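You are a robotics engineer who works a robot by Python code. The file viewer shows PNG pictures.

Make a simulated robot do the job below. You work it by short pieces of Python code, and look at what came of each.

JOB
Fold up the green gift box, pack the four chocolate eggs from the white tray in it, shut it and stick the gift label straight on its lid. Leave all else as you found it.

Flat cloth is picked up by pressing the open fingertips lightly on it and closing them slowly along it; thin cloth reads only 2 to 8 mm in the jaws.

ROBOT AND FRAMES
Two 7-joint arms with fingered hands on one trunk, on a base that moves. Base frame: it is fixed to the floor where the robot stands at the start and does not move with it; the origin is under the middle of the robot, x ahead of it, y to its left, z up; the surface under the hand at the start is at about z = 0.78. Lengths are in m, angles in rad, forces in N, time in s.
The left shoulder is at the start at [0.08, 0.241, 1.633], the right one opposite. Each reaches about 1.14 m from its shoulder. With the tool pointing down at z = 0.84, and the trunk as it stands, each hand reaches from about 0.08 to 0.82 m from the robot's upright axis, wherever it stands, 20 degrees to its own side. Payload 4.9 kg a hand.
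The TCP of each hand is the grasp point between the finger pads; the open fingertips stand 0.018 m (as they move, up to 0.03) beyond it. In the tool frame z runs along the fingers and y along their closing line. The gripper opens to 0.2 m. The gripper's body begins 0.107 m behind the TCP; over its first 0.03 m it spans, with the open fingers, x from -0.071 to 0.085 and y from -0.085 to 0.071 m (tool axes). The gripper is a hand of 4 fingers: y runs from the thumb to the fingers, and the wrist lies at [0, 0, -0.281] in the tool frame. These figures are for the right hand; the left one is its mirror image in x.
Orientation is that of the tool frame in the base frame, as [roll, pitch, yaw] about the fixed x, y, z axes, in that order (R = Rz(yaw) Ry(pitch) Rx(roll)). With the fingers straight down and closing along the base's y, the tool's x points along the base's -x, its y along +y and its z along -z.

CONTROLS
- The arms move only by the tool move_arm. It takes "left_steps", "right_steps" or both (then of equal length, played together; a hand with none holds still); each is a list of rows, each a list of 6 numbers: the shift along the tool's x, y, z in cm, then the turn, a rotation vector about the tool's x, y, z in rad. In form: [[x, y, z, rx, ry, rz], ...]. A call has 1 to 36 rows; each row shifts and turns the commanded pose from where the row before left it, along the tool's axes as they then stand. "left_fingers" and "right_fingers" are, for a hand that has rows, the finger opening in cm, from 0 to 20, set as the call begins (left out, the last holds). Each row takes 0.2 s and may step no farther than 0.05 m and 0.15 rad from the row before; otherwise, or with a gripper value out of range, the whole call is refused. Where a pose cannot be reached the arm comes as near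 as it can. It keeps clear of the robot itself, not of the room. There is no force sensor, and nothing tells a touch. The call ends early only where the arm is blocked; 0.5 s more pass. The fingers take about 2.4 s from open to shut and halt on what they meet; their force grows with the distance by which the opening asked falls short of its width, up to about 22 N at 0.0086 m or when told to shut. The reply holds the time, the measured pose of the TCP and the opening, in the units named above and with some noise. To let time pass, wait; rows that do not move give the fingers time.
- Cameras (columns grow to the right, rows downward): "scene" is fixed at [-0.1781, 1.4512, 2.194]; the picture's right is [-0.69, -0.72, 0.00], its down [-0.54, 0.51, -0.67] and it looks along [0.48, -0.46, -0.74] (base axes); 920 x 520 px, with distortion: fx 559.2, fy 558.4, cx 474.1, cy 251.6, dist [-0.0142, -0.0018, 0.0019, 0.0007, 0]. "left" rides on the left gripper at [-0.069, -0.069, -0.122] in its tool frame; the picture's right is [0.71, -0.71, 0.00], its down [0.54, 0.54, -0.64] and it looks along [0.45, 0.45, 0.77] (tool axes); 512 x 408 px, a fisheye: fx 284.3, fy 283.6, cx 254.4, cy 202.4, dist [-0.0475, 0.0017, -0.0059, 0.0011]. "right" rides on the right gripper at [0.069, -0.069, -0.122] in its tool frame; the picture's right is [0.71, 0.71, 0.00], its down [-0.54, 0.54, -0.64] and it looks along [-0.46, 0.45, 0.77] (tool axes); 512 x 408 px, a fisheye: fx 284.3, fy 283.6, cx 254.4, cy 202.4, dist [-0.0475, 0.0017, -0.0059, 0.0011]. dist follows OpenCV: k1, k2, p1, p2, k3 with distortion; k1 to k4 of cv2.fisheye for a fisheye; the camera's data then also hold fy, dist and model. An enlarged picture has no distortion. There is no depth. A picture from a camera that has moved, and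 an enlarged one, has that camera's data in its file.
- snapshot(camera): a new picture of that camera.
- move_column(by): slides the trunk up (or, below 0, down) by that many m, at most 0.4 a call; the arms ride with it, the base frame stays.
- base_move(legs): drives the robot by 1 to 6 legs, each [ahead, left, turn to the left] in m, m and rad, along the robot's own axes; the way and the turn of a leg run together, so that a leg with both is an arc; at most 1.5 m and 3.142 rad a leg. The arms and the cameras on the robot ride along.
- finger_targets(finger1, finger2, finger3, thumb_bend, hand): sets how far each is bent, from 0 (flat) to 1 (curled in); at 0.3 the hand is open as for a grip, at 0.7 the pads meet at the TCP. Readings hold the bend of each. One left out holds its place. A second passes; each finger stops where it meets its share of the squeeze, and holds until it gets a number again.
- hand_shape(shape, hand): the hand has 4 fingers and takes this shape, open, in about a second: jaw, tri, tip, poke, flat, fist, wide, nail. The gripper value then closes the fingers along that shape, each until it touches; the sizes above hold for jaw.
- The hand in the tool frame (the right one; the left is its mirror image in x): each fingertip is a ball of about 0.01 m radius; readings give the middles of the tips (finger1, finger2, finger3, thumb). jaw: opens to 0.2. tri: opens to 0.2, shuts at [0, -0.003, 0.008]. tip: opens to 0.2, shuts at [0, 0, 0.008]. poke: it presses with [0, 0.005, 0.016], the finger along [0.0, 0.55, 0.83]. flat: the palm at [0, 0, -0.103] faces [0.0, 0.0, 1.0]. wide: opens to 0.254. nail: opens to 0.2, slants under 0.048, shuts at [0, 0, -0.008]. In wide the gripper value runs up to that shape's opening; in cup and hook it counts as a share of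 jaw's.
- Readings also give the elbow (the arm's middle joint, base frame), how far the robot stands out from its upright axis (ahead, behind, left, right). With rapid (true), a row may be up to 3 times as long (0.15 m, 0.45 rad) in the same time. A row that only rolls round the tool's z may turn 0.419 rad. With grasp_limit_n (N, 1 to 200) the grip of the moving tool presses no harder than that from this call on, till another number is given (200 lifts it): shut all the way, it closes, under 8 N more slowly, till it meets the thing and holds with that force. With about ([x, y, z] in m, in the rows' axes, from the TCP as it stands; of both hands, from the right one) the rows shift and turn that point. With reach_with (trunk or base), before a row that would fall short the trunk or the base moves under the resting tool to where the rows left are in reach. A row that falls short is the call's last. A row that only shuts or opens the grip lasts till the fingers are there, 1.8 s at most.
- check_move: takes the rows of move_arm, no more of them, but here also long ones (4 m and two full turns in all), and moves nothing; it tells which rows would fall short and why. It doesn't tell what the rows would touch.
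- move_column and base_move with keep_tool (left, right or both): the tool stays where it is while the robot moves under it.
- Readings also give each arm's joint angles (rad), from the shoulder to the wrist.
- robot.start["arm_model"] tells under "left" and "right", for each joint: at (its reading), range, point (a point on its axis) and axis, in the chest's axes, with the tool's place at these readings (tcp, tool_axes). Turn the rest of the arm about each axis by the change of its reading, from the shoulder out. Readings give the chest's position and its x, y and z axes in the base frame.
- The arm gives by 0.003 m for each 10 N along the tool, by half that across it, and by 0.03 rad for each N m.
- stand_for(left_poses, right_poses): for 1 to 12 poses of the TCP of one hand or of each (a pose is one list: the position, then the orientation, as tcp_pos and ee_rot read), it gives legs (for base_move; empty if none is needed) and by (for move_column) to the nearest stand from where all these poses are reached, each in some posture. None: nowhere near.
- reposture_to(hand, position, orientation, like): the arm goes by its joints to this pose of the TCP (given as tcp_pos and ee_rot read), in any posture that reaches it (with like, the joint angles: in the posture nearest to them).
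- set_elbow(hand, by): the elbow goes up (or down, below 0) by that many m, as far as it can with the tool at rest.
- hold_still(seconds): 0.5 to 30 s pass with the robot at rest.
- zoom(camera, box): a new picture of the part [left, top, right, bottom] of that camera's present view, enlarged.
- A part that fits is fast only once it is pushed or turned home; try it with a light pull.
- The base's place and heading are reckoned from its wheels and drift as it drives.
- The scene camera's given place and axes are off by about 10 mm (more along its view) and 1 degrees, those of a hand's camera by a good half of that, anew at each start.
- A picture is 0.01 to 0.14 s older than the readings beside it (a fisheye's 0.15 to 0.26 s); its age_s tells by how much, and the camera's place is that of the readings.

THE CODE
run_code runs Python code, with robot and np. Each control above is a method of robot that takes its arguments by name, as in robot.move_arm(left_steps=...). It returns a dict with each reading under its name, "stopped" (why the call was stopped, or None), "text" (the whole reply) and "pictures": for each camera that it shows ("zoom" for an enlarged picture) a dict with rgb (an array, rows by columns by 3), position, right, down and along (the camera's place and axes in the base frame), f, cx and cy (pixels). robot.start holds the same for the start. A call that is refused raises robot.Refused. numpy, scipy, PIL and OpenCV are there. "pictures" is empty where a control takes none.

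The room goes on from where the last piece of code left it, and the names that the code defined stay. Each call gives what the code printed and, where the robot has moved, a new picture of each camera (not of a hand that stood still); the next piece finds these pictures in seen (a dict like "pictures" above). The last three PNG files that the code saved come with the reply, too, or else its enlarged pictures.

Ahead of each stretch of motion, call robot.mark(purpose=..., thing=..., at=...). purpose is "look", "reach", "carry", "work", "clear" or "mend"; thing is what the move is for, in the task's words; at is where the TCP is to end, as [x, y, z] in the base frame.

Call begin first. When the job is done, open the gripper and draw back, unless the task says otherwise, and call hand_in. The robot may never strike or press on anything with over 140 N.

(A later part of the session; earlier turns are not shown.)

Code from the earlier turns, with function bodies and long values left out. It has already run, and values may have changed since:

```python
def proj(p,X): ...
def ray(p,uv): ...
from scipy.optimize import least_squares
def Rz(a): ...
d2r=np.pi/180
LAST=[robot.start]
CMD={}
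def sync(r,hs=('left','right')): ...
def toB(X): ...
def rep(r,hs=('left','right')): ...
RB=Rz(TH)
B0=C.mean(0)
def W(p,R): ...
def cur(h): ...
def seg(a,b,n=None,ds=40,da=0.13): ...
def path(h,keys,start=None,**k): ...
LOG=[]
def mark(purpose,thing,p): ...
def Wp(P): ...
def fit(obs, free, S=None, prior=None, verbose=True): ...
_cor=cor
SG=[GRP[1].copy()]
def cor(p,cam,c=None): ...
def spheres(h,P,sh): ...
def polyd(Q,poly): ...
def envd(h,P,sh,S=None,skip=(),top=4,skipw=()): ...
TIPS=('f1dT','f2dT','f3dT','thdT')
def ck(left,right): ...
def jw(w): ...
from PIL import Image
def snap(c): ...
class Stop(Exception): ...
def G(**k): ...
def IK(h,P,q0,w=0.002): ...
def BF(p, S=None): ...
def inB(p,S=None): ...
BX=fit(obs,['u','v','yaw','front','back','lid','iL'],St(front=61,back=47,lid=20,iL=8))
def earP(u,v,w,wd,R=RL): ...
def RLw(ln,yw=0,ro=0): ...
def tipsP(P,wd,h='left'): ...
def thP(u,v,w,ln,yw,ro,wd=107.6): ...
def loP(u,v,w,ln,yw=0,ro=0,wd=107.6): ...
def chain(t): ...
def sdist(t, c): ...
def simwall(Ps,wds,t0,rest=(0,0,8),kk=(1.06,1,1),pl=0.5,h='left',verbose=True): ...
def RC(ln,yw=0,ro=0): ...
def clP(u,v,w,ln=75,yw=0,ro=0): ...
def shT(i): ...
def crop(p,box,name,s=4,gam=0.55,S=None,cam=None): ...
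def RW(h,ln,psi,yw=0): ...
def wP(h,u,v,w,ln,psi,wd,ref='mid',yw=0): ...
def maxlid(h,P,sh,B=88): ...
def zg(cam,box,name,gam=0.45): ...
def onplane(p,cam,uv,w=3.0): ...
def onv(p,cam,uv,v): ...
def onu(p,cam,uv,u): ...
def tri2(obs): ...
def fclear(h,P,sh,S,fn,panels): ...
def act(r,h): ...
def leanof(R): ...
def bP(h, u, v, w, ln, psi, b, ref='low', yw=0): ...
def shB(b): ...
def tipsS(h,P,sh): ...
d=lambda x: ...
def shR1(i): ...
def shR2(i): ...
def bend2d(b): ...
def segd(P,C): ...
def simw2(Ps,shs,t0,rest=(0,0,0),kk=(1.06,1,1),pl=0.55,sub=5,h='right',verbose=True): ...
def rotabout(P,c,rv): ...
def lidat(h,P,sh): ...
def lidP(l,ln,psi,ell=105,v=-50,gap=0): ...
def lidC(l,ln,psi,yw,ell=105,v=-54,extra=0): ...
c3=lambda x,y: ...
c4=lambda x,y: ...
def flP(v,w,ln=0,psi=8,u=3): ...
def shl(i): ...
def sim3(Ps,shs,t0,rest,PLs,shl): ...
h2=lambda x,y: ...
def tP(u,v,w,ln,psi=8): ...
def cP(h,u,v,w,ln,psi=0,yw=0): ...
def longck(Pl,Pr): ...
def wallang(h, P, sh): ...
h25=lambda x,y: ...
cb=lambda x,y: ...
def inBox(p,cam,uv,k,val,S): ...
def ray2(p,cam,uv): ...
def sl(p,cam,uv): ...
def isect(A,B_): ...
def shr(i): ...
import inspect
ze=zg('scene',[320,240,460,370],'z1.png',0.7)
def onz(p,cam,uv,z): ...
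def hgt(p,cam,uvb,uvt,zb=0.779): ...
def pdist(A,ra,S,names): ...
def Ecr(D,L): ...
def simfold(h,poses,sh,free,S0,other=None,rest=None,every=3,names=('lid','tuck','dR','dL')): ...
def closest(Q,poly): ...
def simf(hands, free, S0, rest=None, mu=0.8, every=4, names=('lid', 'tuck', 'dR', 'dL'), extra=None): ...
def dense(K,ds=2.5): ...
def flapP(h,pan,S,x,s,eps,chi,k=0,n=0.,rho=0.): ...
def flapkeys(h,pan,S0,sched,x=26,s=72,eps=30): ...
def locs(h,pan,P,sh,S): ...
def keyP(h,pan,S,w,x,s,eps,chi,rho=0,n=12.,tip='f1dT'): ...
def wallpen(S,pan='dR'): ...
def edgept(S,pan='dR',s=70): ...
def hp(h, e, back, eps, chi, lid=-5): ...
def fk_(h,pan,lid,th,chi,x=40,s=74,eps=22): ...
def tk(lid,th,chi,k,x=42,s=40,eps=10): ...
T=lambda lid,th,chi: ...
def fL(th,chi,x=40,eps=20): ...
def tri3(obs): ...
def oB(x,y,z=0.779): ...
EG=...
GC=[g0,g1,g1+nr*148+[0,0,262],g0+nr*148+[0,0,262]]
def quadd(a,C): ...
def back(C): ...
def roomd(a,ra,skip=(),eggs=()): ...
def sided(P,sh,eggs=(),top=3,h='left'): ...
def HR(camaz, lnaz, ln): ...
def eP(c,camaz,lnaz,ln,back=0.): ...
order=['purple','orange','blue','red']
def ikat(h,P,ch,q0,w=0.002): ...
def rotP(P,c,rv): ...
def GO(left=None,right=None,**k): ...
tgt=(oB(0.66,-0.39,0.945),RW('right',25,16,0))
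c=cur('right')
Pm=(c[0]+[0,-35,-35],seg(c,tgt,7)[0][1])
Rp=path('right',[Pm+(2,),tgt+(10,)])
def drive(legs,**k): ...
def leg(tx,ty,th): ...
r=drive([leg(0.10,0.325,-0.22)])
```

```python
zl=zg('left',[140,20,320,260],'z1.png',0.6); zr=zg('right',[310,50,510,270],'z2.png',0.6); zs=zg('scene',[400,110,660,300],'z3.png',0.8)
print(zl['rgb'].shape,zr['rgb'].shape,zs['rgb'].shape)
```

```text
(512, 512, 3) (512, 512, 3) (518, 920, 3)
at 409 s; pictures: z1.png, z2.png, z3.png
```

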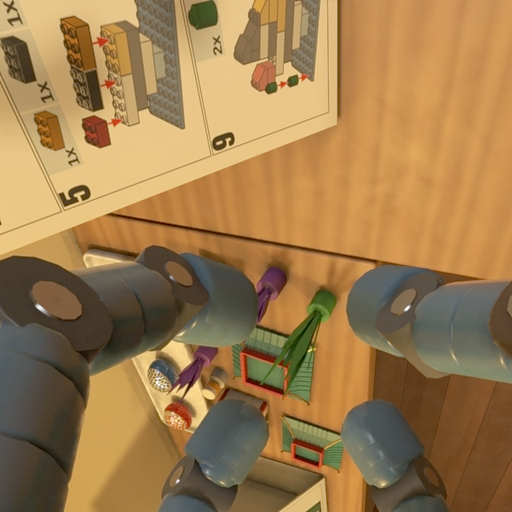

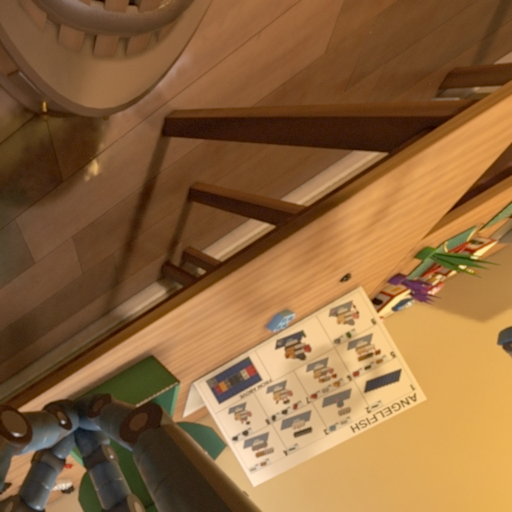

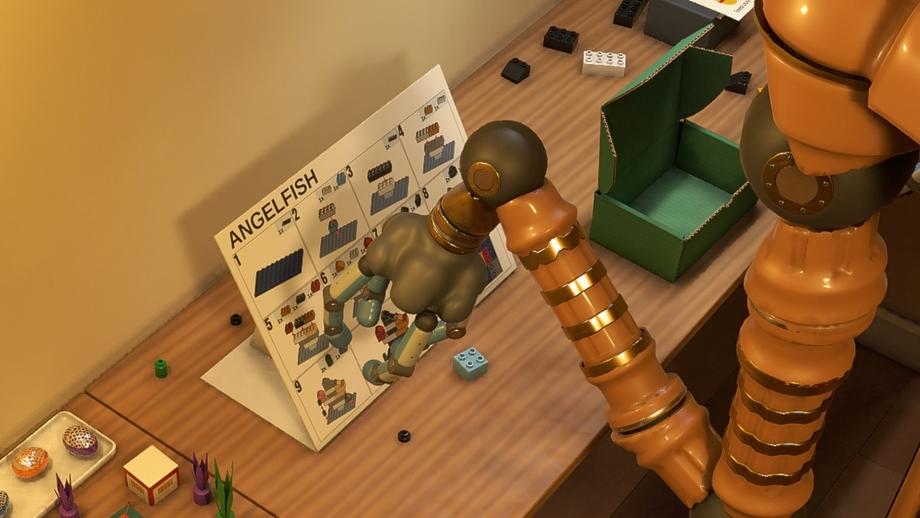

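```python
bl=snap('left')
def drift(LM,apply=False):
    # LM: list of (obs list, height prior or None); unknown: room moved by (dx,dy,dth) about B0 in the odometry frame
    R_=[[(cam,np.array(cor(p,cam)['position']),ray(cor(p,cam),uv)[0]) for p,cam,uv in ob] for ob,_ in LM]
    def f(x,full=False):
        Rd=Rz(x[2]); out=[]; Xs=[]
        for rs,(ob,hz) in zip(R_,LM):
            L=[((Rd@(o-B0)+B0+[x[0],x[1],0],Rd@d_) if cam=='scene' else (o,d_)) for cam,o,d_ in rs]
            A=np.zeros((3,3)); b_=np.zeros(3)
            for o,d_ in L: M=np.eye(3)-np.outer(d_,d_); A+=M; b_+=M@o
            if hz is not None: A[2,2]+=0.5; b_[2]+=0.5*(0.779+hz/1000)
            X=np.linalg.solve(A,b_); Xs.append(X)
            out+=[np.cross(X-o,d_) for o,d_ in L]+[[0.7*(X[2]-0.779-hz/1000) if hz is not None else 0,0,0]]
        return (np.array(out),Xs) if full else np.array(out).ravel()*1000
    s=least_squares(f,[0,0,0.],x_scale=[.001,.001,.002]); o,Xs=f(s.x,True)
    print('drift mm',(s.x[:2]*1000).round(1),'deg',np.degrees(s.x[2]).round(2),'res',(np.linalg.norm(o,axis=1)*1000).round(1)); return s.x,Xs
def redrift(x):
    global B0,RB
    Rd=Rz(x[2]); Gs=SG[0]; c=Rd@(np.array([0.7+Gs[0],Gs[1],0.779])-B0)+B0+[x[0],x[1],0]
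    SG[0]=np.array([c[0]-0.7,c[1],Gs[2]+x[2]]); B0=B0+[x[0],x[1],0]; RB=Rd@RB
LM=[([(zs,'scene',(318,451)),(zl,'left',(337,124)),(zr,'right',(360,287))],None),
([(zs,'scene',(214,235)),(bl,'left',(31,168)),(zr,'right',(426,399))],None),
([(zs,'scene',(439,64)),(zr,'right',(254,486))],None),([(zs,'scene',(516,267)),(zr,'right',(193,382))],6),
([(zs,'scene',(672,283)),(zr,'right',(152,354))],0),([(zs,'scene',(682,241)),(zr,'right',(179,383))],80),
([(ze,'scene',(330,221)),(zl,'left',(162,376))],21),([(ze,'scene',(248,288)),(zl,'left',(178,416))],21),
([(ze,'scene',(514,360)),(zl,'left',(309,403))],4),([(ze,'scene',(607,288)),(zl,'left',(318,341))],4)]
x,Xs=drift(LM); print([ (toB(X)*1000).round(0).tolist() for X in Xs])
x2,_=drift([LM[i] for i in (0,1,6,7,8,9)])
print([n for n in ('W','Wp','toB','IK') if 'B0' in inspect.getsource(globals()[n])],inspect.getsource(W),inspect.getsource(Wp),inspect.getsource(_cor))
```

```text
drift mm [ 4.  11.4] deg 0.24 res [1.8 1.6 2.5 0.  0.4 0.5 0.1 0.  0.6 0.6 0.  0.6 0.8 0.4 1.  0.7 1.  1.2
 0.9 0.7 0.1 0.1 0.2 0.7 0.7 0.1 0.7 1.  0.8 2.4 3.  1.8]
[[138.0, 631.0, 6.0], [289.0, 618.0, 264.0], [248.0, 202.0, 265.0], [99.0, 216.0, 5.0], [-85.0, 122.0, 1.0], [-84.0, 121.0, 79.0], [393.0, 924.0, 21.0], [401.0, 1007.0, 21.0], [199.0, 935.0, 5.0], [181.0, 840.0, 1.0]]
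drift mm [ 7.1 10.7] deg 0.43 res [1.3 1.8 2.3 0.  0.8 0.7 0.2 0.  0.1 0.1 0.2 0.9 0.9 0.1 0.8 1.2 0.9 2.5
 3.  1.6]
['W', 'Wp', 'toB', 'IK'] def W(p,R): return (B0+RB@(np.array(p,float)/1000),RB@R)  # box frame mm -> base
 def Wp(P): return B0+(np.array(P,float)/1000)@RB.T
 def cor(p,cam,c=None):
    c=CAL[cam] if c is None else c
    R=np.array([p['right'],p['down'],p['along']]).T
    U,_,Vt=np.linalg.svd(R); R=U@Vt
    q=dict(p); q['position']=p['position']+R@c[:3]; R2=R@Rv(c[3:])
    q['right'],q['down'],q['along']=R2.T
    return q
at 409 s; pictures: none, as the robot has not moved
```

```python
redrift(x)
print(cur('left')[0].round(0),cur('right')[0].round(0))
Pv=eP((335,800,125),-105,205,22); c=cur('left')
Pm=(np.array([170,760,205.]),seg(c,Pv,2)[0][1])
Lp=path('left',[Pm+(4,),(np.array([280,800,160.]),Pv[1],3),Pv+(2,)])
for P in Lp: print(P[0].round(0),sided(P,jw(56),top=2))
print(ck(Lp,None))
```

```text
[ 70. 618. 241.] [-282.  -39.  166.]
[ 95. 653. 232.] [(114.5, 'f1dT', 'acard'), (128.0, 'f3dT', 'cap2')]
[120. 689. 223.] [(94.3, 'f3dT', 'cap2'), (98.2, 'f1d', 'acard')]
[145. 724. 214.] [(71.4, 'f3dT', 'cap2'), (92.8, 'f1m', 'acard')]
[170. 760. 205.] [(50.5, 'thdT', 'cap2'), (96.5, 'thdT', 'cap1')]
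[207. 773. 190.] [(34.8, 'thdT', 'cap2'), (71.2, 'thdT', 'cap1')]
[243. 787. 175.] [(32.1, 'thd', 'cap2'), (55.8, 'thdT', 'cap1')]
[280. 800. 160.] [(42.0, 'thm', 'cap2'), (51.3, 'thd', 'cap1')]
[306. 799. 146.] [(44.9, 'f3dT', 'cap0'), (50.0, 'thm', 'cap1')]
[332. 799. 132.] [(29.6, 'f3dT', 'cap0'), (55.9, 'f2p', 'WALL')]
every row is in reach
at 409 s; pictures: scene
```

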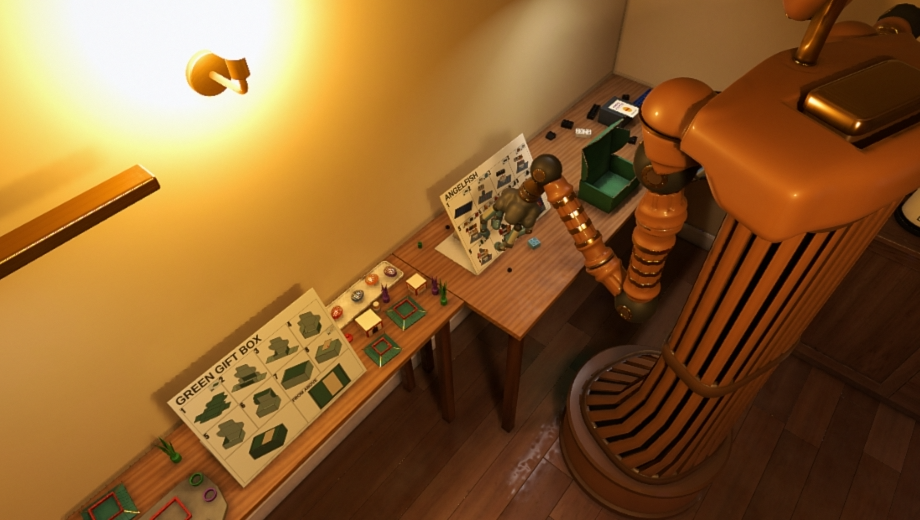

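```python
mark('reach','purple chocolate egg',EG['purple'])
r=GO(left=Lp,lf=5.8)
b=snap('left'); Image.fromarray((255*(b['rgb']/255.)**0.7).astype(np.uint8)).resize((1024,816)).save('o3.png')
zl=zg('left',[130,120,370,320],'z1.png',0.8)
```

```text
t 411.2 stopped None base [0.1048, 0.3336, -0.222] chest z 1.4727
  left tcpB [326.  801.2 127.9] err [-6.3  2.5 -4.5] [-3.  7. 10.] w 0.0581 wide [0.59, 0.59, 0.58, 0.58]
    tipsB [[347.8, 769.8, 122.1], [359.0, 820.0, 133.9], [309.1, 835.9, 119.0], [298.4, 784.2, 106.5]] q [0.614, 0.311, 0.063, 1.63, -0.098, -1.569, 0.295]
at 411 s; pictures: scene, left, o3.png, z1.png
```

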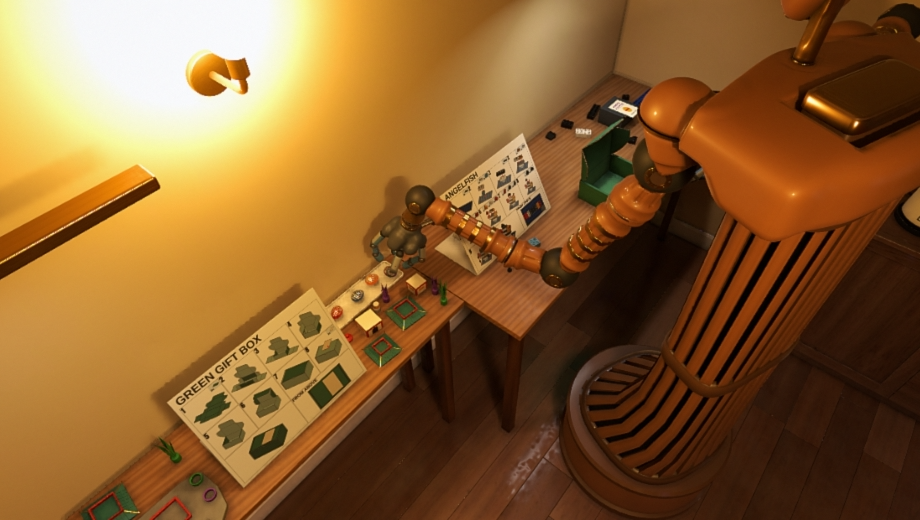

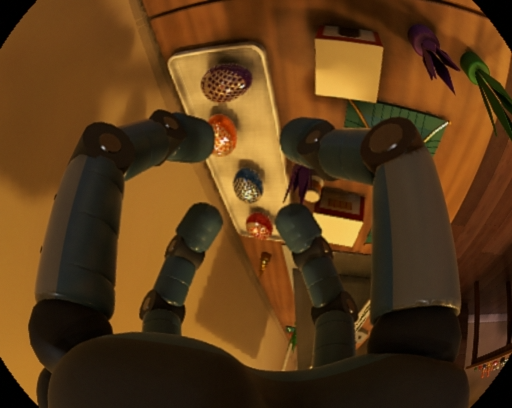

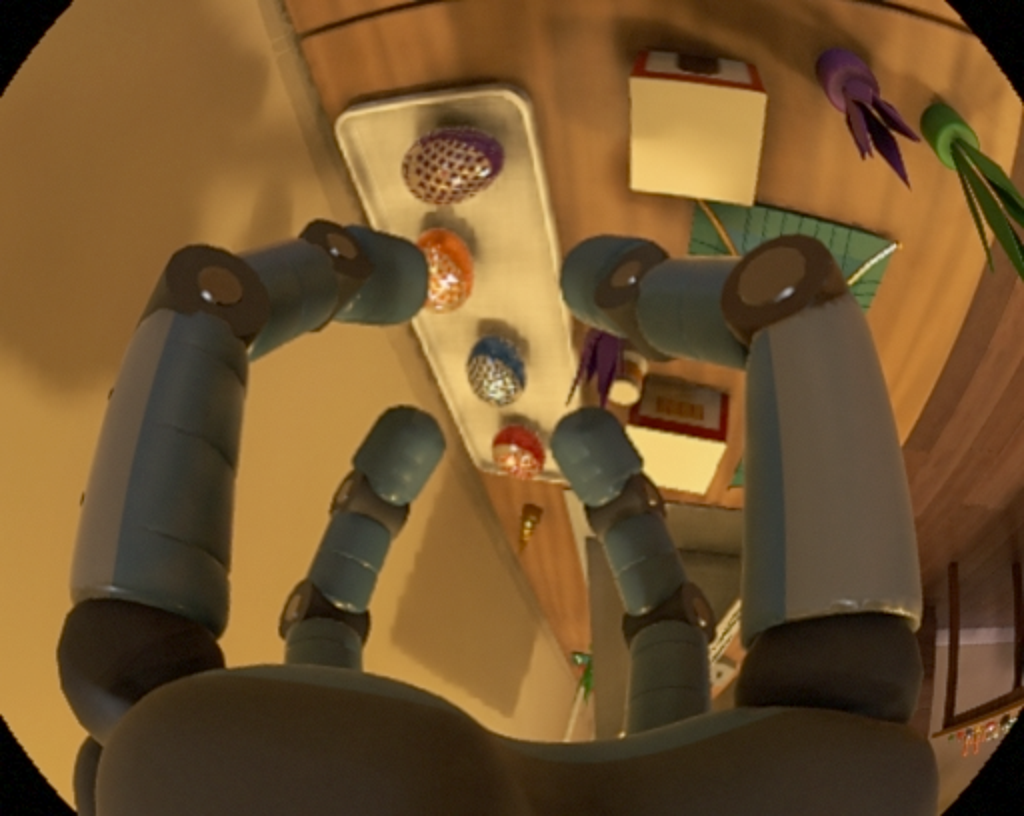

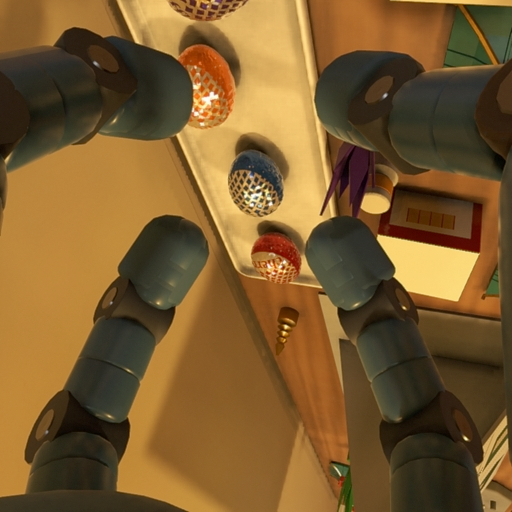

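```python
sync(LAST[0],('left',))
z1=zg('left',[150,25,300,175],'z1.png',0.8); z2=zg('left',[220,150,370,260],'z2.png',0.7); z3=zg('scene',[325,255,410,330],'z3.png',0.8)
print(z3['rgb'].shape)
```

```text
(518, 920, 3)
at 411 s; pictures: z1.png, z2.png, z3.png
```

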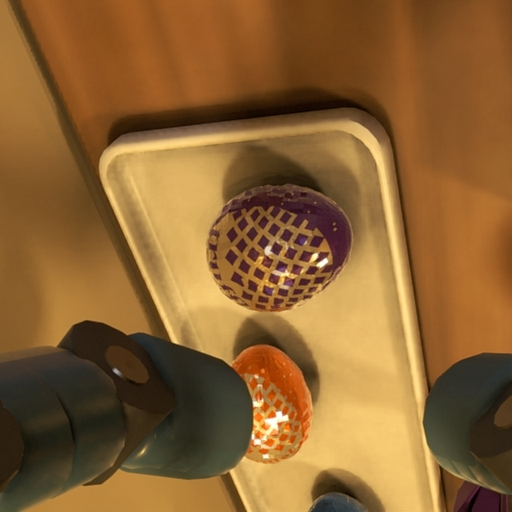

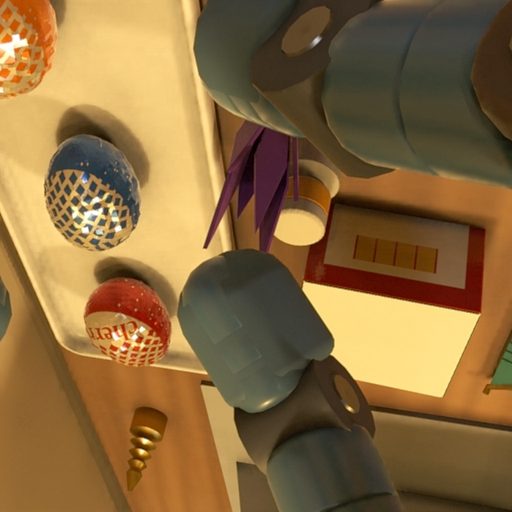

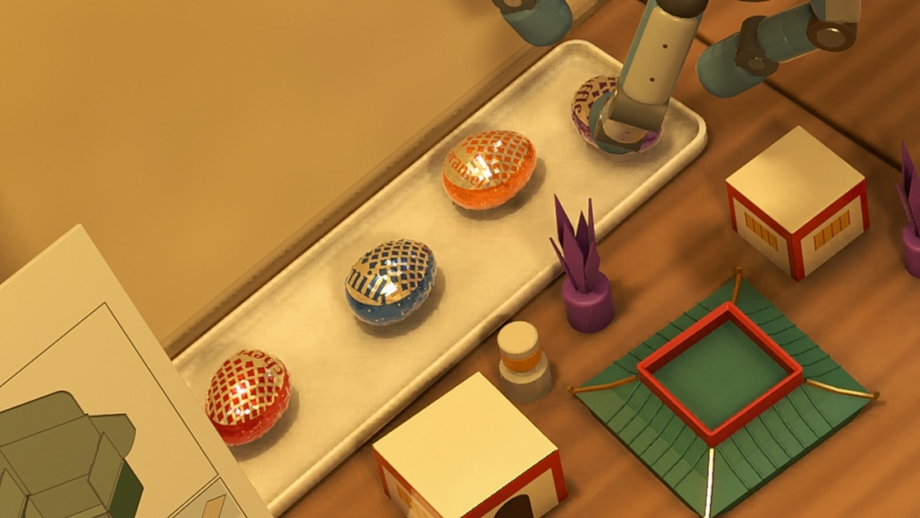

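```python
def rayB(p,cam,uv):
    pc=cor(p,cam); return toB(pc['position'])*1000, ray(pc,uv)@RB
def eggfit(views,c0,fix=None,wt=None):
    V=[rayB(p,cam,np.array(uv,float)) for p,cam,uv in views]
    def f(x):
        c=x[:3]; a_,b_,az=x[3:6]; M=np.diag([1/a_,1/b_,1/b_])@Rz(-az*d2r); out=[]
        for i,(o,D) in enumerate(V):
            oo=M@(o-c); dd=D@M.T; dd/=np.linalg.norm(dd,axis=1,keepdims=True); out.append((np.linalg.norm(np.cross(oo,dd),axis=1)-1)*b_*(wt[i] if wt else 1))
        if fix: out.append([3*(x[2]-fix[0]),3*(a_-fix[1]),3*(b_-fix[2])])
        return np.concatenate(out)
    best=min((least_squares(f,np.r_[c0,23,17,az]) for az in (0,45,90,135)),key=lambda s:s.cost); x=best.x
    if x[3]<x[4]: print('(oblate)')
    print(x.round(1),'rms',np.sqrt(np.mean(best.fun**2)).round(2)); return x
OUT=dict(purple=[(z1,'left',[(207,252),(218,213),(248,190),(290,184),(325,196),(347,218),(353,243),(340,275),(305,303),(268,311),(232,300),(214,279)]),(ze,'scene',[(434,118),(441,106),(455,102),(473,108),(486,124),(487,139),(476,148),(458,149),(441,139)])],
orange=[(z1,'left',[(234,362),(250,346),(272,345),(298,366),(312,400),(310,435),(295,457),(270,463),(246,456)]),(z3,'scene',[(443,177),(453,150),(480,132),(510,129),(532,143),(537,162),(525,186),(500,205),(472,210),(450,198)])],
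blue=[(z2,'left',[(44,190),(55,152),(85,135),(118,151),(137,186),(138,220),(120,245),(92,251),(60,232)]),(z3,'scene',[(345,291),(355,262),(382,243),(412,239),(433,253),(436,277),(421,304),(392,323),(365,322)])],
red=[(z2,'left',[(84,320),(94,291),(122,278),(152,290),(170,318),(167,350),(142,366),(110,360),(90,342)]),(z3,'scene',[(206,400),(218,368),(245,350),(272,352),(289,374),(290,402),(272,431),(242,446),(218,440)])])
EF={}
for k in order: print(k,EG[k].round(0)); EF[k]=eggfit(OUT[k],EG[k])
def triB(obs):
    A=np.zeros((3,3)); b_=np.zeros(3); L=[]
    for p,cam,uv in obs:
        o,D=rayB(p,cam,uv); M=np.eye(3)-np.outer(D[0],D[0]); A+=M; b_+=M@o; L.append((o,D[0]))
    X=np.linalg.solve(A,b_); return X.round(1),[round(float(np.linalg.norm(np.cross(X-o,d_))),1) for o,d_ in L]
def onw(p,cam,uv,w): o,D=rayB(p,cam,uv); return (o+D[0]*(w-o[2])/D[0][2]).round(1)
print('house big corner',triB([(z2,'left',(303,281)),(z3,'scene',(481,372))]),triB([(z2,'left',(479,314)),(z3,'scene',(557,448))]),onw(z2,'left',(441,397),36))
print('small house',triB([(b,'left',(316,95)),(z3,'scene',(727,181))]),triB([(b,'left',(315,39)),(z3,'scene',(799,126))]),triB([(b,'left',(377,102)),(z3,'scene',(794,233))]))
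print('plant tip',triB([(z2,'left',(205,249)),(z3,'scene',(556,194))]),'lantern',triB([(z2,'left',(299,223)),(z3,'scene',(517,339))]))
print('tray corner',triB([(z1,'left',(370,120)),(z3,'scene',(704,130))]),triB([(z1,'left',(107,152)),(z3,'scene',(574,42))]))
print('table back edge',[onw(z1,'left',uv,0) for uv in [(22,5),(80,130)]],[onw(z2,'left',uv,0) for uv in [(8,235),(70,385),(135,505)]])
```

```text
purple [368. 779.  21.]
[372.5 779.7  22.3  25.   17.1 183.8] rms 1.71
orange [396. 838.  21.]
[398.7 837.5  22.1  24.4  16.5  74.1] rms 1.89
blue [390. 912.  21.]
[392.5 912.1  22.2  23.8  17.1  86.3] rms 2.29
red [398. 996.  21.]
[400.3 995.   23.3  24.   17.3 -58.9] rms 2.54
house big corner (array([316.5, 934.8,  37. ]), [3.9, 3.9]) (array([261.7, 947.2,  36.7]), [3.3, 3.3]) [ 276.6 1007.4   36. ]
small house (array([295.7, 789.9,  36.5]), [3.7, 3.7]) (array([289.1, 745.3,  35.7]), [3.5, 3.5]) (array([251.1, 796.5,  35.7]), [3.2, 3.2])
plant tip (array([326.6, 863.5,  81.4]), [3.2, 3.2]) lantern (array([316.7, 910.2,  32.8]), [2.7, 2.7])
tray corner (array([340. , 754.7,   7.9]), [2.4, 2.4]) (array([424.4, 748.4,  11.2]), [1.9, 1.9])
table back edge [array([439.9, 711.3,   0. ]), array([441.6, 744.2,   0. ])] [array([462.3, 968.9,   0. ]), array([ 476.7, 1102.9,    0. ]), array([ 481.7, 1266.6,    0. ])]
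at 411 s; pictures: none, as the robot has not moved
```

```python
LM=[([(z2,'left',(303,281)),(z3,'scene',(481,372))],None),([(z2,'left',(479,314)),(z3,'scene',(557,448))],None),([(b,'left',(316,95)),(z3,'scene',(727,181))],None),([(b,'left',(315,39)),(z3,'scene',(799,126))],None),([(b,'left',(377,102)),(z3,'scene',(794,233))],None),([(z2,'left',(205,249)),(z3,'scene',(556,194))],None),([(z2,'left',(299,223)),(z3,'scene',(517,339))],None),([(z1,'left',(370,120)),(z3,'scene',(704,130))],None)]
SG_box=SG[0].copy()
def res(g):
    SG[0]=SG_box+[g[0],g[1],0]; out=[]
    for ob,_ in LM:
        (o1,d1),(o2,d2)=[rayB(*o) for o in ob]; n=np.cross(d1[0],d2[0]); out.append((o2-o1)@n/np.linalg.norm(n))
    return np.r_[out,g*300]
s=least_squares(res,[0,0.],x_scale=[.001,.001]); print(s.x*1000,res(s.x).round(1)); SG_egg=SG[0].copy()
for k in order: print(k,end=' '); EF[k]=eggfit(OUT[k],EG[k])
for k in order: print(k,'hand only',end=' '); eggfit(OUT[k][:1],EG[k],fix=(21.5,23,17))
print([triB(ob)[0] for ob,_ in LM])
print('plant base',onw(z3,'scene',(589,315),0),'tips',[hgt(z3,'scene',(589,315),uv) for uv in [(556,194),(590,197),(549,235)]])
SG[0]=SG_box.copy()
zw=zg('left',[130,0,200,70],'z1.png',0.6); zw2=zg('left',[230,225,310,345],'z2.png',0.6)
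```

```text
[6.40341104 2.84882833] [ 1.5  0.2  0.8  0.4 -0.1  0.4 -0.8 -1.6  1.9  0.9]
purple [375.9 780.6  21.4  24.1  17.6 183.1] rms 0.46
orange [402.9 838.9  22.1  23.8  17.3  76.9] rms 0.41
blue [396.1 914.   22.3  23.8  17.1  87.4] rms 0.45
red [404.7 997.5  22.2  23.   17.6 108.5] rms 0.7
purple hand only [375.8 780.5  21.5  23.2  17.2 184.2] rms 0.4
orange hand only [403.3 839.2  21.5  23.2  17.1  79.2] rms 0.61
blue hand only [397.  915.   21.5  23.1  17.1  90.6] rms 0.51
red hand only [406.3 999.   21.5  23.   17.2 108.5] rms 0.42
[array([319.5, 936.5,  37.5]), array([264.5, 948.6,  37.5]), array([298.7, 791.2,  37.1]), array([291.9, 746.5,  36.8]), array([254. , 797.6,  37.1]), array([329.9, 865.5,  81.5]), array([319.7, 911.9,  33.2]), array([343.4, 755.9,   7.7])]
plant base [322.2 866.5   0. ] tips [(array([0.82 , 0.925, 0.779]), array([0.822, 0.928, 0.868])), (array([0.82 , 0.925, 0.779]), array([0.815, 0.916, 0.862])), (array([0.82 , 0.925, 0.779]), array([0.825, 0.934, 0.841]))]
at 411 s; pictures: z1.png, z2.png
```

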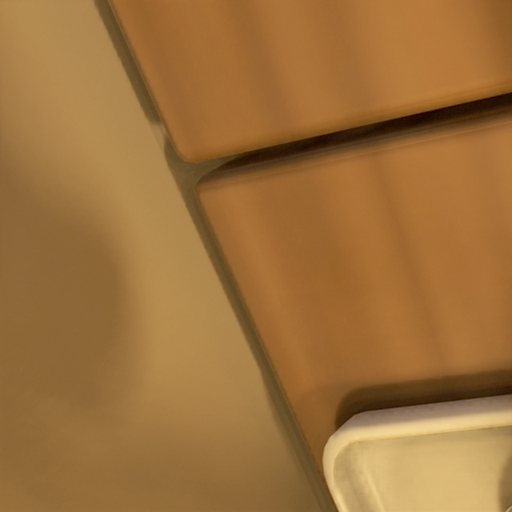

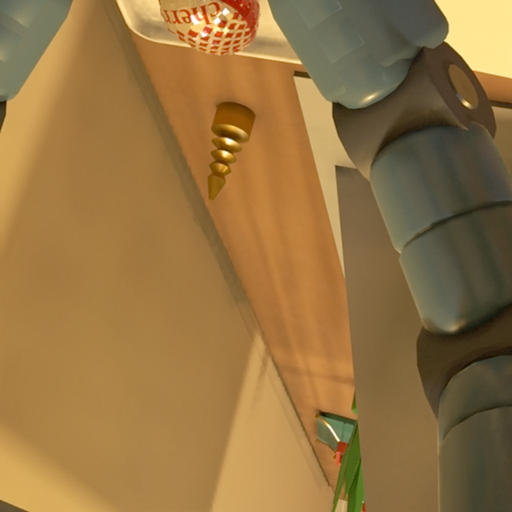

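```python
EG=dict(purple=np.array([375.8,780.5,21.7]),orange=np.array([403.1,839.,21.7]),blue=np.array([396.5,914.5,21.7]),red=np.array([405.6,998.2,21.7])); EAZ=dict(purple=3.5,orange=78,blue=89,red=108)
GC=[c+np.array([7,2,0]) for c in GC]; CARD2=np.array([[96,204,3.],[135,620,3],[285,606,264],[246,190,264]])
CAPS=[(np.array([324,866.]),86,14),(oB(0.732,0.777)[:2]*0+np.array([213,754.]),87,16),(np.array([166,770.]),123,22),(np.array([320,912.]),33,11),(np.array([222,848.]),22,55),(np.array([194,988.]),22,45),(onw(z2,'left',(148,428),0)[:2],50,10),(np.array([313,1043.]),22,15)]
print([onw(b,'left',uv,5) for uv in [(420,35),(470,58)]],CAPS[6])
HOUSES=[([(319.5,936.5),(264.5,948.6),(277,1004),(331.5,992)],37.5),([(298.7,791.2),(291.9,746.5),(247,753),(254,797.6)],37)]
def elld(a,k):
    Q=(a-EG[k])@Rz(EAZ[k]*d2r); r_=np.linalg.norm(Q,axis=1); s_=np.linalg.norm(Q/[23.7,17.3,17.3],axis=1); return r_*(1-1/s_)
def roomd(a,ra,skip=(),eggs=()):
    D={'WALL':383+0.086*a[:,1]-a[:,0]-ra,'gcard':quadd(a,GC)-ra,'acard':np.minimum(quadd(a,CARD2),quadd(a,back(CARD2)))-ra}
    for i,(c,h_,r_) in enumerate(CAPS): D['cap%d'%i]=np.hypot(np.maximum(np.linalg.norm(a[:,:2]-c[:2],axis=1)-r_,0),np.maximum(a[:,2]-h_,0))-ra
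    for i,(pl,h_) in enumerate(HOUSES): D['house%d'%i]=np.hypot(polyd(a[:,:2],pl),np.maximum(a[:,2]-h_,0))-ra
    for k in eggs: D[k]=elld(a,k)-ra
    return D
def trayd(P,sh):
    a,ra,na=spheres('left',P,sh); m=[na.index(n) for n in TIPS]; t=a[m]; uu=t[:,0]-0.086*(t[:,1]-753)
    return round(float(min((t[:,2]-4.5).min(),np.hypot(uu-343,t[:,2]-8).min()-2,np.hypot(uu-429,t[:,2]-8).min()-2,np.hypot(t[:,1]-750,t[:,2]-8).min()-2)-10),1)
def owngap(P,sh,k):
    a,ra,na=spheres('left',P,sh); return round(float(min((elld(a-P[1][:,2]*b_,k)-ra)[[na.index(n) for n in TIPS]].min() for b_ in (0,4,8))),1)
GP={}
for i,k in enumerate(order):
    res_=[]
    for camaz in range(-125,-60,6):
        for lnaz in range(160,246,12):
            for ln in (12,16,20,24):
                for w in (25,27):
                    c=np.r_[EG[k][:2],EG[k][2]]; bk=(w-21.7)/np.cos(ln*d2r); P=eP(c,camaz,lnaz,ln,bk)
                    t=trayd(P,jw(54))
                    if t<1.5: continue
                    cl=min(sided(eP(c,camaz,lnaz,ln,bk+b_),jw(54),eggs=order[i+1:],top=1)[0] for b_ in (0,45))
                    res_.append((min(cl[0],16)-0.1*ln-0.6*(w-25),cl,camaz,lnaz,ln,w,t,owngap(P,jw(54),k))); break
    res_.sort(reverse=True); print(k); [print('  ',r_[1:]) for r_ in res_[:4]]; GP[k]=res_[0][2:6]
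```

```text
[array([214. , 752.5,   5. ]), array([168.7, 766.4,   5. ])] (array([ 440.2, 1143.3]), 50, 10)
purple
   ((0.8, 'f2d', 'orange'), -89, 184, 12, 27, 1.8, 6.8)
   ((0.6, 'f3p', 'cap0'), -125, 160, 12, 27, 1.7, 3.3)
   ((0.4, 'f3p', 'cap0'), -95, 172, 12, 27, 1.8, 6.1)
   ((-0.7, 'f2dT', 'orange'), -65, 208, 12, 27, 2.0, 4.6)
orange
   ((6.6, 'f3m', 'cap0'), -95, 160, 20, 27, 1.5, 6.4)
   ((4.2, 'f2p', 'WALL'), -95, 172, 16, 25, 2.9, 6.2)
   ((5.2, 'f2p', 'WALL'), -101, 172, 20, 27, 3.1, 7.1)
   ((3.1, 'f2p', 'WALL'), -95, 160, 16, 25, 1.7, 6.1)
blue
   ((-0.1, 'thm', 'cap0'), -77, 208, 16, 25, 1.5, 5.4)
   ((-2.2, 'f1p', 'WALL'), -77, 196, 12, 25, 1.5, 5.3)
   ((-1.7, 'thp', 'cap0'), -113, 160, 12, 27, 2.6, 4.7)
   ((-1.6, 'f1p', 'WALL'), -83, 232, 16, 27, 2.3, 6.3)
red
   ((12.7, 'thm', 'house0'), -95, 172, 16, 25, 2.9, 4.4)
   ((13.9, 'thm', 'house0'), -89, 184, 20, 27, 3.1, 5.3)
   ((12.0, 'thm', 'house0'), -95, 184, 16, 25, 2.2, 4.3)
   ((13.2, 'thp', 'house0'), -89, 196, 20, 27, 1.5, 5.4)
at 411 s; pictures: none, as the robot has not moved
```

```python
def gscore(x,k,others,op):
    camaz,lnaz,ln,bk=x; P=eP(EG[k],camaz,lnaz,ln,bk); a,ra,na=spheres('left',P,jw(op)); ra=np.where(ra<14,np.minimum(ra,11.5),ra)
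    cl=min(min(v.min() for v in roomd(a-P[1][:,2]*b_,ra,eggs=others).values()) for b_ in (0,18,36))
    return cl,trayd(P,jw(op)),owngap(P,jw(op),k)
from scipy.optimize import differential_evolution
GP={}
for i,k in enumerate(order):
    def cost(x):
        cl,t,og=gscore(x,k,order[i+1:],50); return -min(cl,15)+6*max(0,2-t)+3*max(0,3.5-og)+0.5*max(0,x[3]-3)+0.04*x[2]
    s=differential_evolution(cost,[(-135,-45),(140,260),(5,32),(0,8)],maxiter=18,popsize=9,seed=1,polish=False); GP[k]=s.x
    P=eP(EG[k],*s.x); print(k,s.x.round(1),np.round(gscore(s.x,k,order[i+1:],50),1),sided(P,jw(50),eggs=order[i+1:],top=3),[round(float(t[2]),0) for t in spheres('left',P,jw(50))[0][[spheres('left',P,jw(50))[2].index(n) for n in TIPS]]])
```

```text
purple [-102.8  237.7   13.4    7.8] [12.   2.1  3.8] [(10.0, 'f2p', 'WALL'), (10.5, 'f3p', 'cap0'), (12.0, 'f2dT', 'orange')] [26.0, 37.0, 33.0, 22.0]
orange [-96.7 151.4  22.3   7.9] [11.7  2.3  4.9] [(9.7, 'f2p', 'WALL'), (11.8, 'f3p', 'cap3'), (12.5, 'f3d', 'blue')] [41.0, 34.0, 17.0, 24.0]
blue [-73.7 214.   19.8   5.7] [4.6 2.  3.4] [(2.6, 'f1p', 'WALL'), (3.5, 'thp', 'cap0'), (5.7, 'f3m', 'house0')] [33.0, 38.0, 22.0, 17.0]
red [-85.6 184.3  19.6   3.7] [15.2  2.3  3.5] [(13.2, 'f1p', 'WALL'), (17.4, 'thp', 'house0'), (17.7, 'f3m', 'cap7')] [33.0, 33.0, 17.0, 17.0]
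at 411 s; pictures: none, as the robot has not moved
```

```python
def gp(k,extra=0.): x=GP[k]; return eP(EG[k],x[0],x[1],x[2],x[3]+extra)
def fix(h):
    # take up the arm's steady offset: where it reads is where it is
    sync(LAST[0],(h,))
k='purple'; GP[k][3]=6.5
Lp=path('left',[gp(k,36)+(3,)]); print([sided(P,jw(50),top=1) for P in Lp],trayd(gp(k),jw(50)))
r=GO(left=Lp,lf=5.0); fix('left')
r=GO(left=path('left',[gp(k)+(3,)]))
b=snap('left'); Image.fromarray((255*(b['rgb']/255.)**0.7).astype(np.uint8)).resize((1024,816)).save('o3.png')
print(proj(cor(b,'left'),Wp(np.array([EG[k]])))*2)
```

```text
[[(22.2, 'f3d', 'cap0')], [(21.9, 'f3m', 'cap0')], [(13.8, 'f2p', 'WALL')]] 0.9
t 412.9 stopped None base [0.1048, 0.3336, -0.224] chest z 1.4727
  left tcpB [370.6 768.4  69.5] err [ 1.  -2.2 -1.3] [  4. -11.  -3.] w 0.0495 wide [0.6, 0.6, 0.6, 0.6]
    tipsB [[389.9, 740.7, 58.3], [399.2, 787.6, 69.3], [352.8, 799.7, 65.8], [342.7, 752.8, 54.6]] q [0.552, 0.51, 0.03, 1.213, -0.195, -1.557, 0.424]
t 414.1 stopped None base [0.1048, 0.3337, -0.224] chest z 1.4727
  left tcpB [373.  779.5  36.8] err [-1.   1.9  1. ] [ 0. -5. -3.] w 0.0496 wide [0.6, 0.6, 0.6, 0.6]
    tipsB [[392.3, 751.8, 25.5], [401.7, 798.8, 36.4], [355.2, 810.8, 33.0], [345.1, 763.8, 22.1]] q [0.564, 0.524, 0.035, 1.108, -0.194, -1.475, 0.422]
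[[497.32272016 356.16359879]]
at 414 s; pictures: scene, left, o3.png
```

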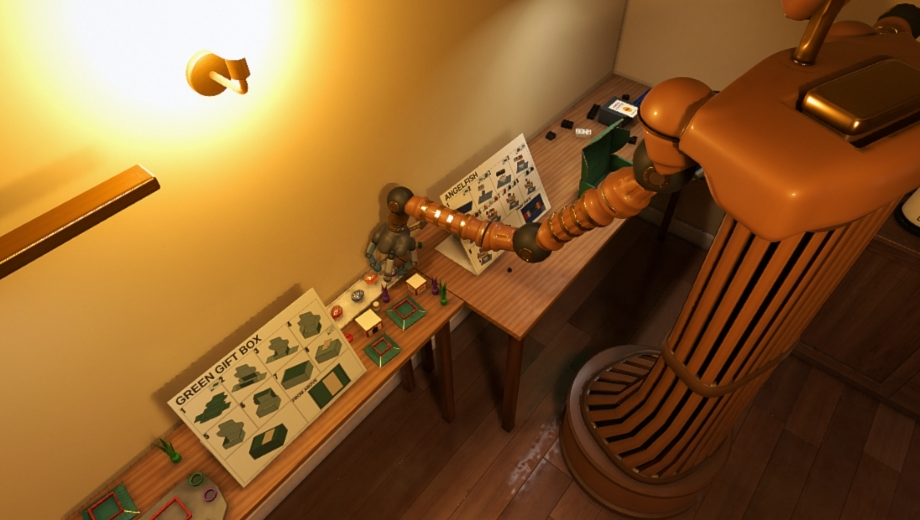

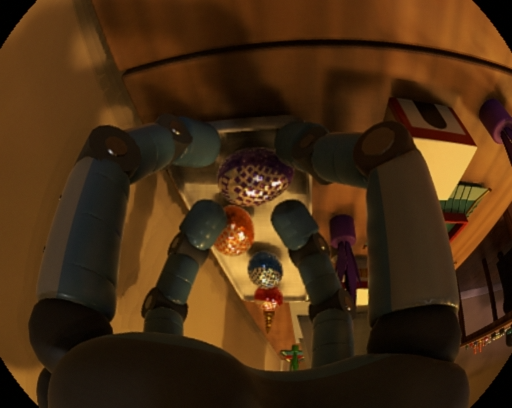

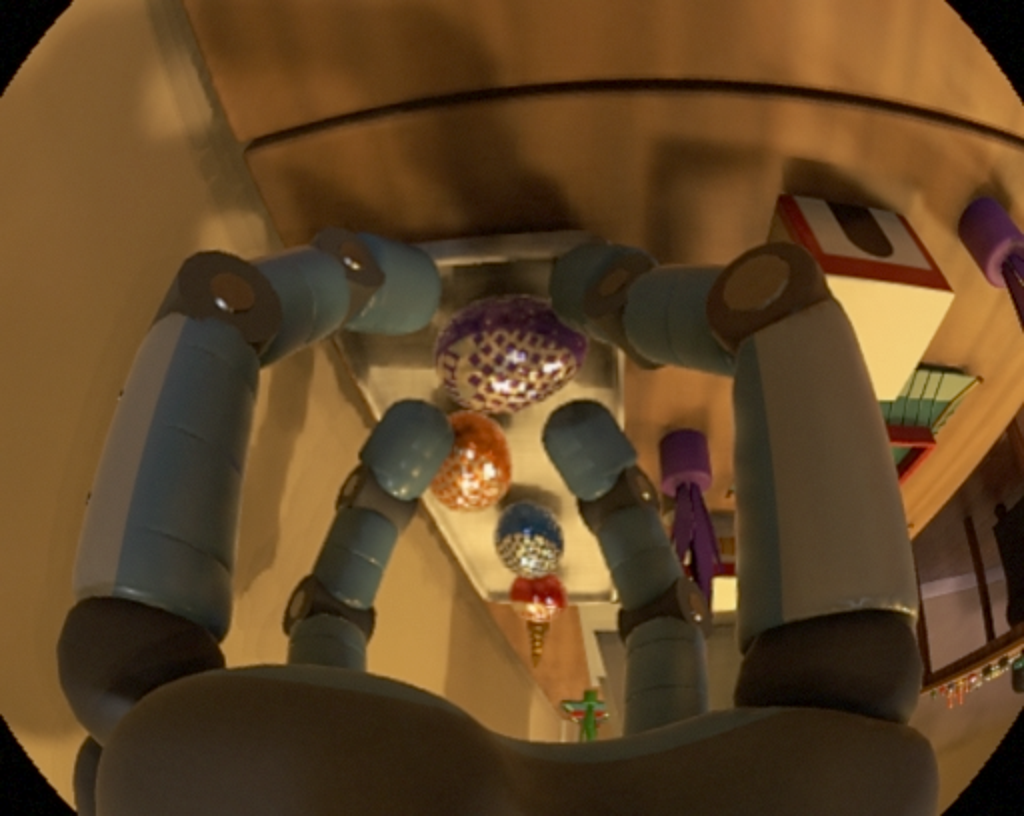

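```python
z4=zg('left',[205,185,385,330],'z1.png',0.6)
c=cur('left'); Pd=(c[0]+[0,-0.7,-3],c[1])
r=GO(left=[c,Pd],lf=0,grasp_limit_n=6)
r=robot.move_arm(left_steps=[[0]*6],left_fingers=0) if r['left_grip_width']>0.044 else r
rep(r,('left',))
b=snap('left'); Image.fromarray((255*(b['rgb']/255.)**0.7).astype(np.uint8)).resize((1024,816)).save('o3.png')
```

```text
t 415.8 stopped None base [0.1048, 0.3336, -0.224] chest z 1.472
  left tcpB [375.1 777.8  34.1] err [1.1 0.8 1.3] [-3.  5. -2.] w 0.0339 wide [0.64, 0.62, 0.62, 0.63]
    tipsB [[389.2, 758.1, 23.6], [401.0, 795.0, 31.2], [362.1, 803.0, 28.6], [352.9, 765.1, 19.9]] q [0.564, 0.532, 0.037, 1.091, -0.192, -1.473, 0.424]
t 415.8 stopped None base [0.1048, 0.3336, -0.224] chest z 1.472
  left tcpB [375.1 777.8  34.1] err [1.1 0.8 1.3] [-3.  5. -2.] w 0.0339 wide [0.64, 0.62, 0.62, 0.63]
    tipsB [[389.2, 758.1, 23.6], [401.0, 795.0, 31.2], [362.1, 803.0, 28.6], [352.9, 765.1, 19.9]] q [0.564, 0.532, 0.037, 1.091, -0.192, -1.473, 0.424]
at 416 s; pictures: scene, left, z1.png, o3.png
```

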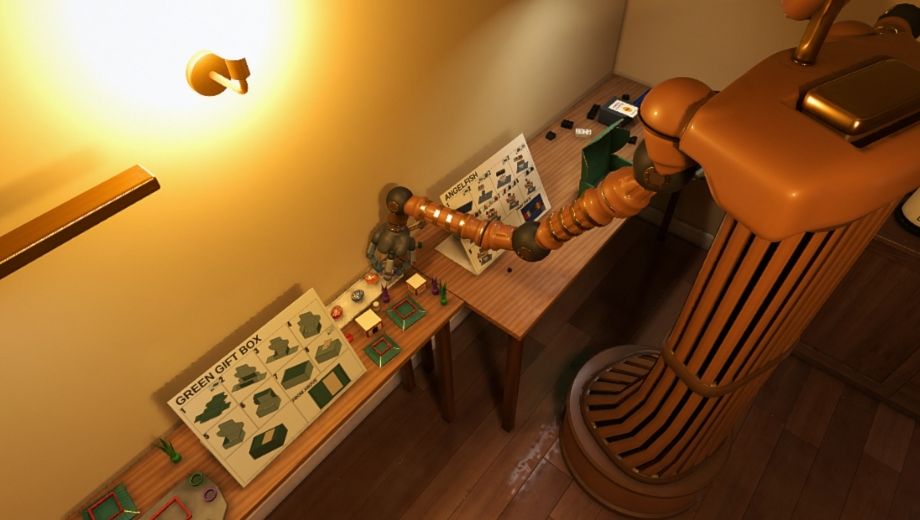

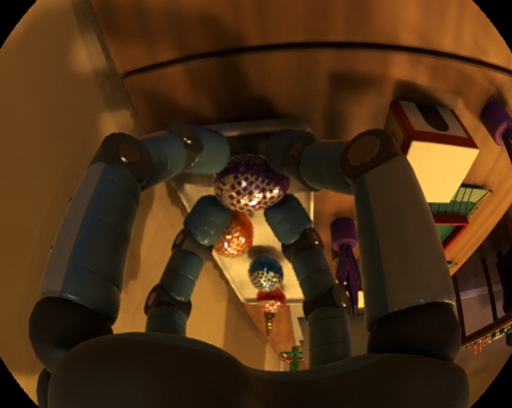

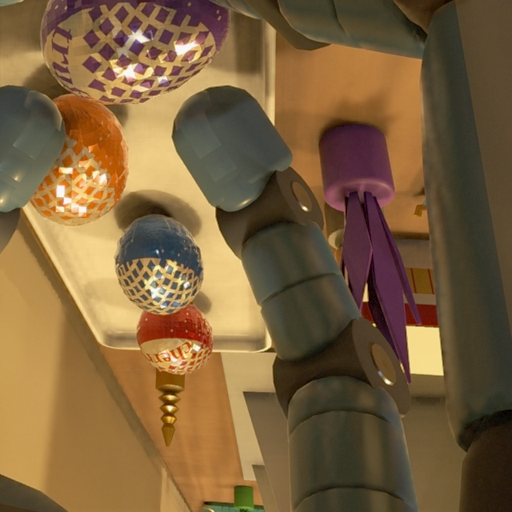

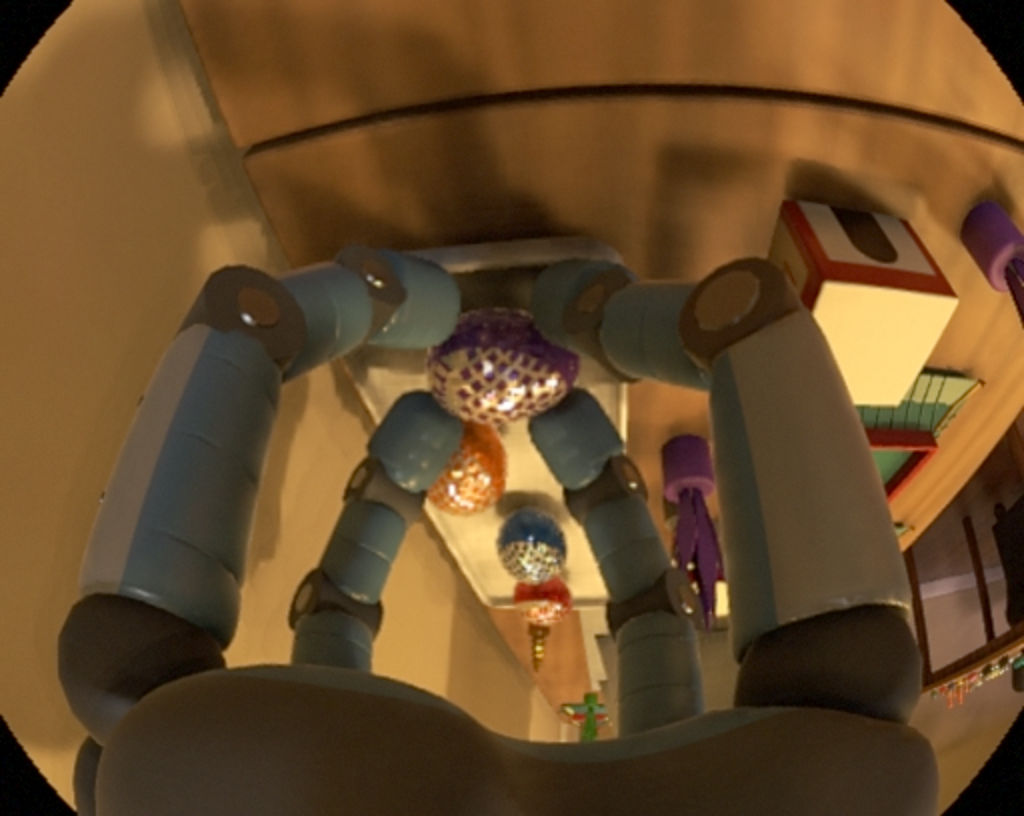

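```python
obs=[('scene',zs,(589,239),'oL',(67.5,108,-1.5)),('scene',zs,(672,283),'oL',(-67.5,108,-1.5)),('scene',zs,(683,241),'front',(-143.5,105,0)),('scene',zs,(594,191),'oL',(67.5,186.5,-1.5)),('scene',zs,(683,121),'oR',(67.5,-186.5,0)),
('scene',zs,(601,107),'lid',(276,97.5,0)),('scene',zs,(616,159),'dL',(243,166.5,0)),('scene',zs,(732,56),'dR',(243,-166.5,1.5)),('scene',zs,(713,24),'tuck',(346,-80,0)),
('right',zr,(152,354),'oL',(-67.5,108,-1.5)),('right',zr,(179,383),'front',(-143.5,105,0)),('right',zr,(227,447),'dL',(243,166.5,1.5)),('right',zr,(209,427),'dL',(202,166.5,1.5))]
S1=fit(obs,['u','v','yaw','lid','tuck','dL','dR']); BX.update(S1)
ELEN=np.array([23.7,17.3,17.3])
def eggT(k,r=None):
    r=r or LAST[0]; p,R=act(r,'left'); t=np.array(r['left_fingertips'])*1000; c=np.r_[t[:,:2].mean(0),(R.T@(EG[k]-p))[2]]
    return c,R.T@Rz(EAZ[k]*d2r)@np.array([1,0,0.])
HELD=eggT('purple'); print(HELD)
PLACED=[]
def putP(held,u,v,ln,psi,yw=0,lift=0.,op=44):
    R=RW('left',ln,psi,yw); ax=R@held[1]; hz=np.sqrt((23.7*ax[2])**2+17.3**2*(1-ax[2]**2))
    P=(BF((u,v,3+hz+1.0))-R@held[0],R); a,ra,na=spheres('left',P,jw(op)); lo=min(a[na.index(n)][2] for n in TIPS)-10.5
    return (P[0]+[0,0,max(0,4.5-lo)+lift],R),max(0,4.5-lo)+1.0,np.degrees(np.arcsin(ax[2])),np.degrees(np.arctan2(ax[1],ax[0]))
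def eggd(a,E):
    Q=(a-E[0])@Rz(E[1]*d2r); return np.linalg.norm(Q,axis=1)*(1-1/np.linalg.norm(Q/ELEN,axis=1))
def boxcl(P,op,placed):
    a,ra,na=spheres('left',P,jw(op)); e=envd('left',P,jw(op),skipw=('base','table'),top=2)
    return e+[(round(float((eggd(a,E)-ra).min()),1),'egg') for E in placed]
for u,v,ln,psi in ((10,-62,24,10),(12,-66,28,12),(14,-66,28,15),(8,-66,28,8)):
    P,dr,tilt,az=putP(HELD,u,v,ln,psi); print((u,v,ln,psi),round(dr,1),round(tilt),round(az),boxcl(P,44,[]))
```

```text
{'u': -37.2, 'v': -3.9, 'yaw': -7.3, 'lid': -2.0, 'tuck': 46.7, 'dL': 51.5, 'dR': 45.2} res [3.  2.2 1.8 5.2 2.7 1.8 2.6 1.  0.8 1.  2.  2.5 2.1]
(array([ 0.625     ,  0.6       , 12.68447179]), array([-0.48460677,  0.86478156,  0.13156414]))
(10, -62, 24, 10) 2.9 18 -84 [(2.7, 'f1m', 'iR'), (4.3, 'f1p', 'front')]
(12, -66, 28, 12) 4.9 22 -85 [(1.5, 'f1m', 'iR'), (2.8, 'f3p', 'back')]
(14, -66, 28, 15) 5.9 23 -86 [(1.5, 'f1m', 'iR'), (2.2, 'f1p', 'front')]
(8, -66, 28, 8) 3.4 21 -84 [(1.5, 'f1m', 'iR'), (3.8, 'f3p', 'back')]
at 416 s; pictures: none, as the robot has not moved
```

```python
def putP(held,u,v,ln,psi,roll=0,lift=0.,op=42):
    R=RW('left',ln,psi,0)@Rz(roll*d2r); ax=R@held[1]; hz=np.sqrt((23.7*ax[2])**2+17.3**2*(1-ax[2]**2))
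    P=(BF((u,v,3+hz+1.0))-R@held[0],R); a,ra,na=spheres('left',P,jw(op)); lo=min(a[na.index(n)][2] for n in TIPS)-10.5
    return (P[0]+[0,0,max(0,4.5-lo)+lift],R),max(0,4.5-lo)+1.0,np.degrees(np.arcsin(ax[2])),np.degrees(np.arctan2(ax[1],ax[0]))
def heldexp(k):
    P=gp(k); return P[1].T@(EG[k]-P[0]),P[1].T@Rz(EAZ[k]*d2r)@np.array([1,0,0.])
pl=[]; qL=LAST[0]['left_joint angles']
for k,(u,v,ln,psi,roll) in zip(order,((8,-70,34,7,-90),(8,-23,12,7,0),(8,24,0,7,0),(8,68,-31,7,0))):
    hd=HELD if k=='purple' else heldexp(k); P,dr,tilt,az=putP(hd,u,v,ln,psi,roll); A,ra,na=spheres('left',P,jw(42))
    print(k,round(dr,1),round(tilt),round(az),boxcl(P,42,pl),'cam',inB(A[na.index('cam')]).round(0),IK('left',P,qL)); pl.append((BF((u,v,20.3)),az))
```

```text
purple 5.0 -8 1 [(1.4, 'f2p', 'back'), (1.6, 'thm', 'iR')] cam [-13. -74. 194.] (array([-0.52,  0.39, -0.16,  1.22,  0.31, -1.05,  1.69]), np.float64(0.0), np.float64(0.0), array([-225.,  465.,  295.]))
orange 1.0 14 -12 [(5.7, 'thp', 'front'), (7.0, 'f3p', 'back'), (7.9, 'egg')] cam [-106.    7.  148.] (array([-0.44,  0.51, -0.41,  1.15,  0.18, -1.39,  0.35]), np.float64(0.0), np.float64(0.0), array([-190.,  432.,  323.]))
blue 1.0 -4 -23 [(4.8, 'thp', 'front'), (9.1, 'f2p', 'lid'), (42.5, 'egg'), (3.3, 'egg')] cam [-106.   24.  148.] (array([-0.47,  0.55, -0.4 ,  1.11,  0.1 , -1.57,  0.37]), np.float64(0.0), np.float64(0.0), array([-188.,  418.,  332.]))
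red 4.8 17 2 [(1.6, 'f3m', 'iL'), (2.0, 'f2p', 'back'), (55.0, 'egg'), (23.7, 'egg'), (-4.6, 'egg')] cam [-103.   -3.  131.] (array([-0.73,  0.98, -0.28,  0.2 , -0.07, -1.6 ,  0.43]), np.float64(7.1), np.float64(0.022), array([-200.,  271.,  478.]))
at 416 s; pictures: none, as the robot has not moved
```

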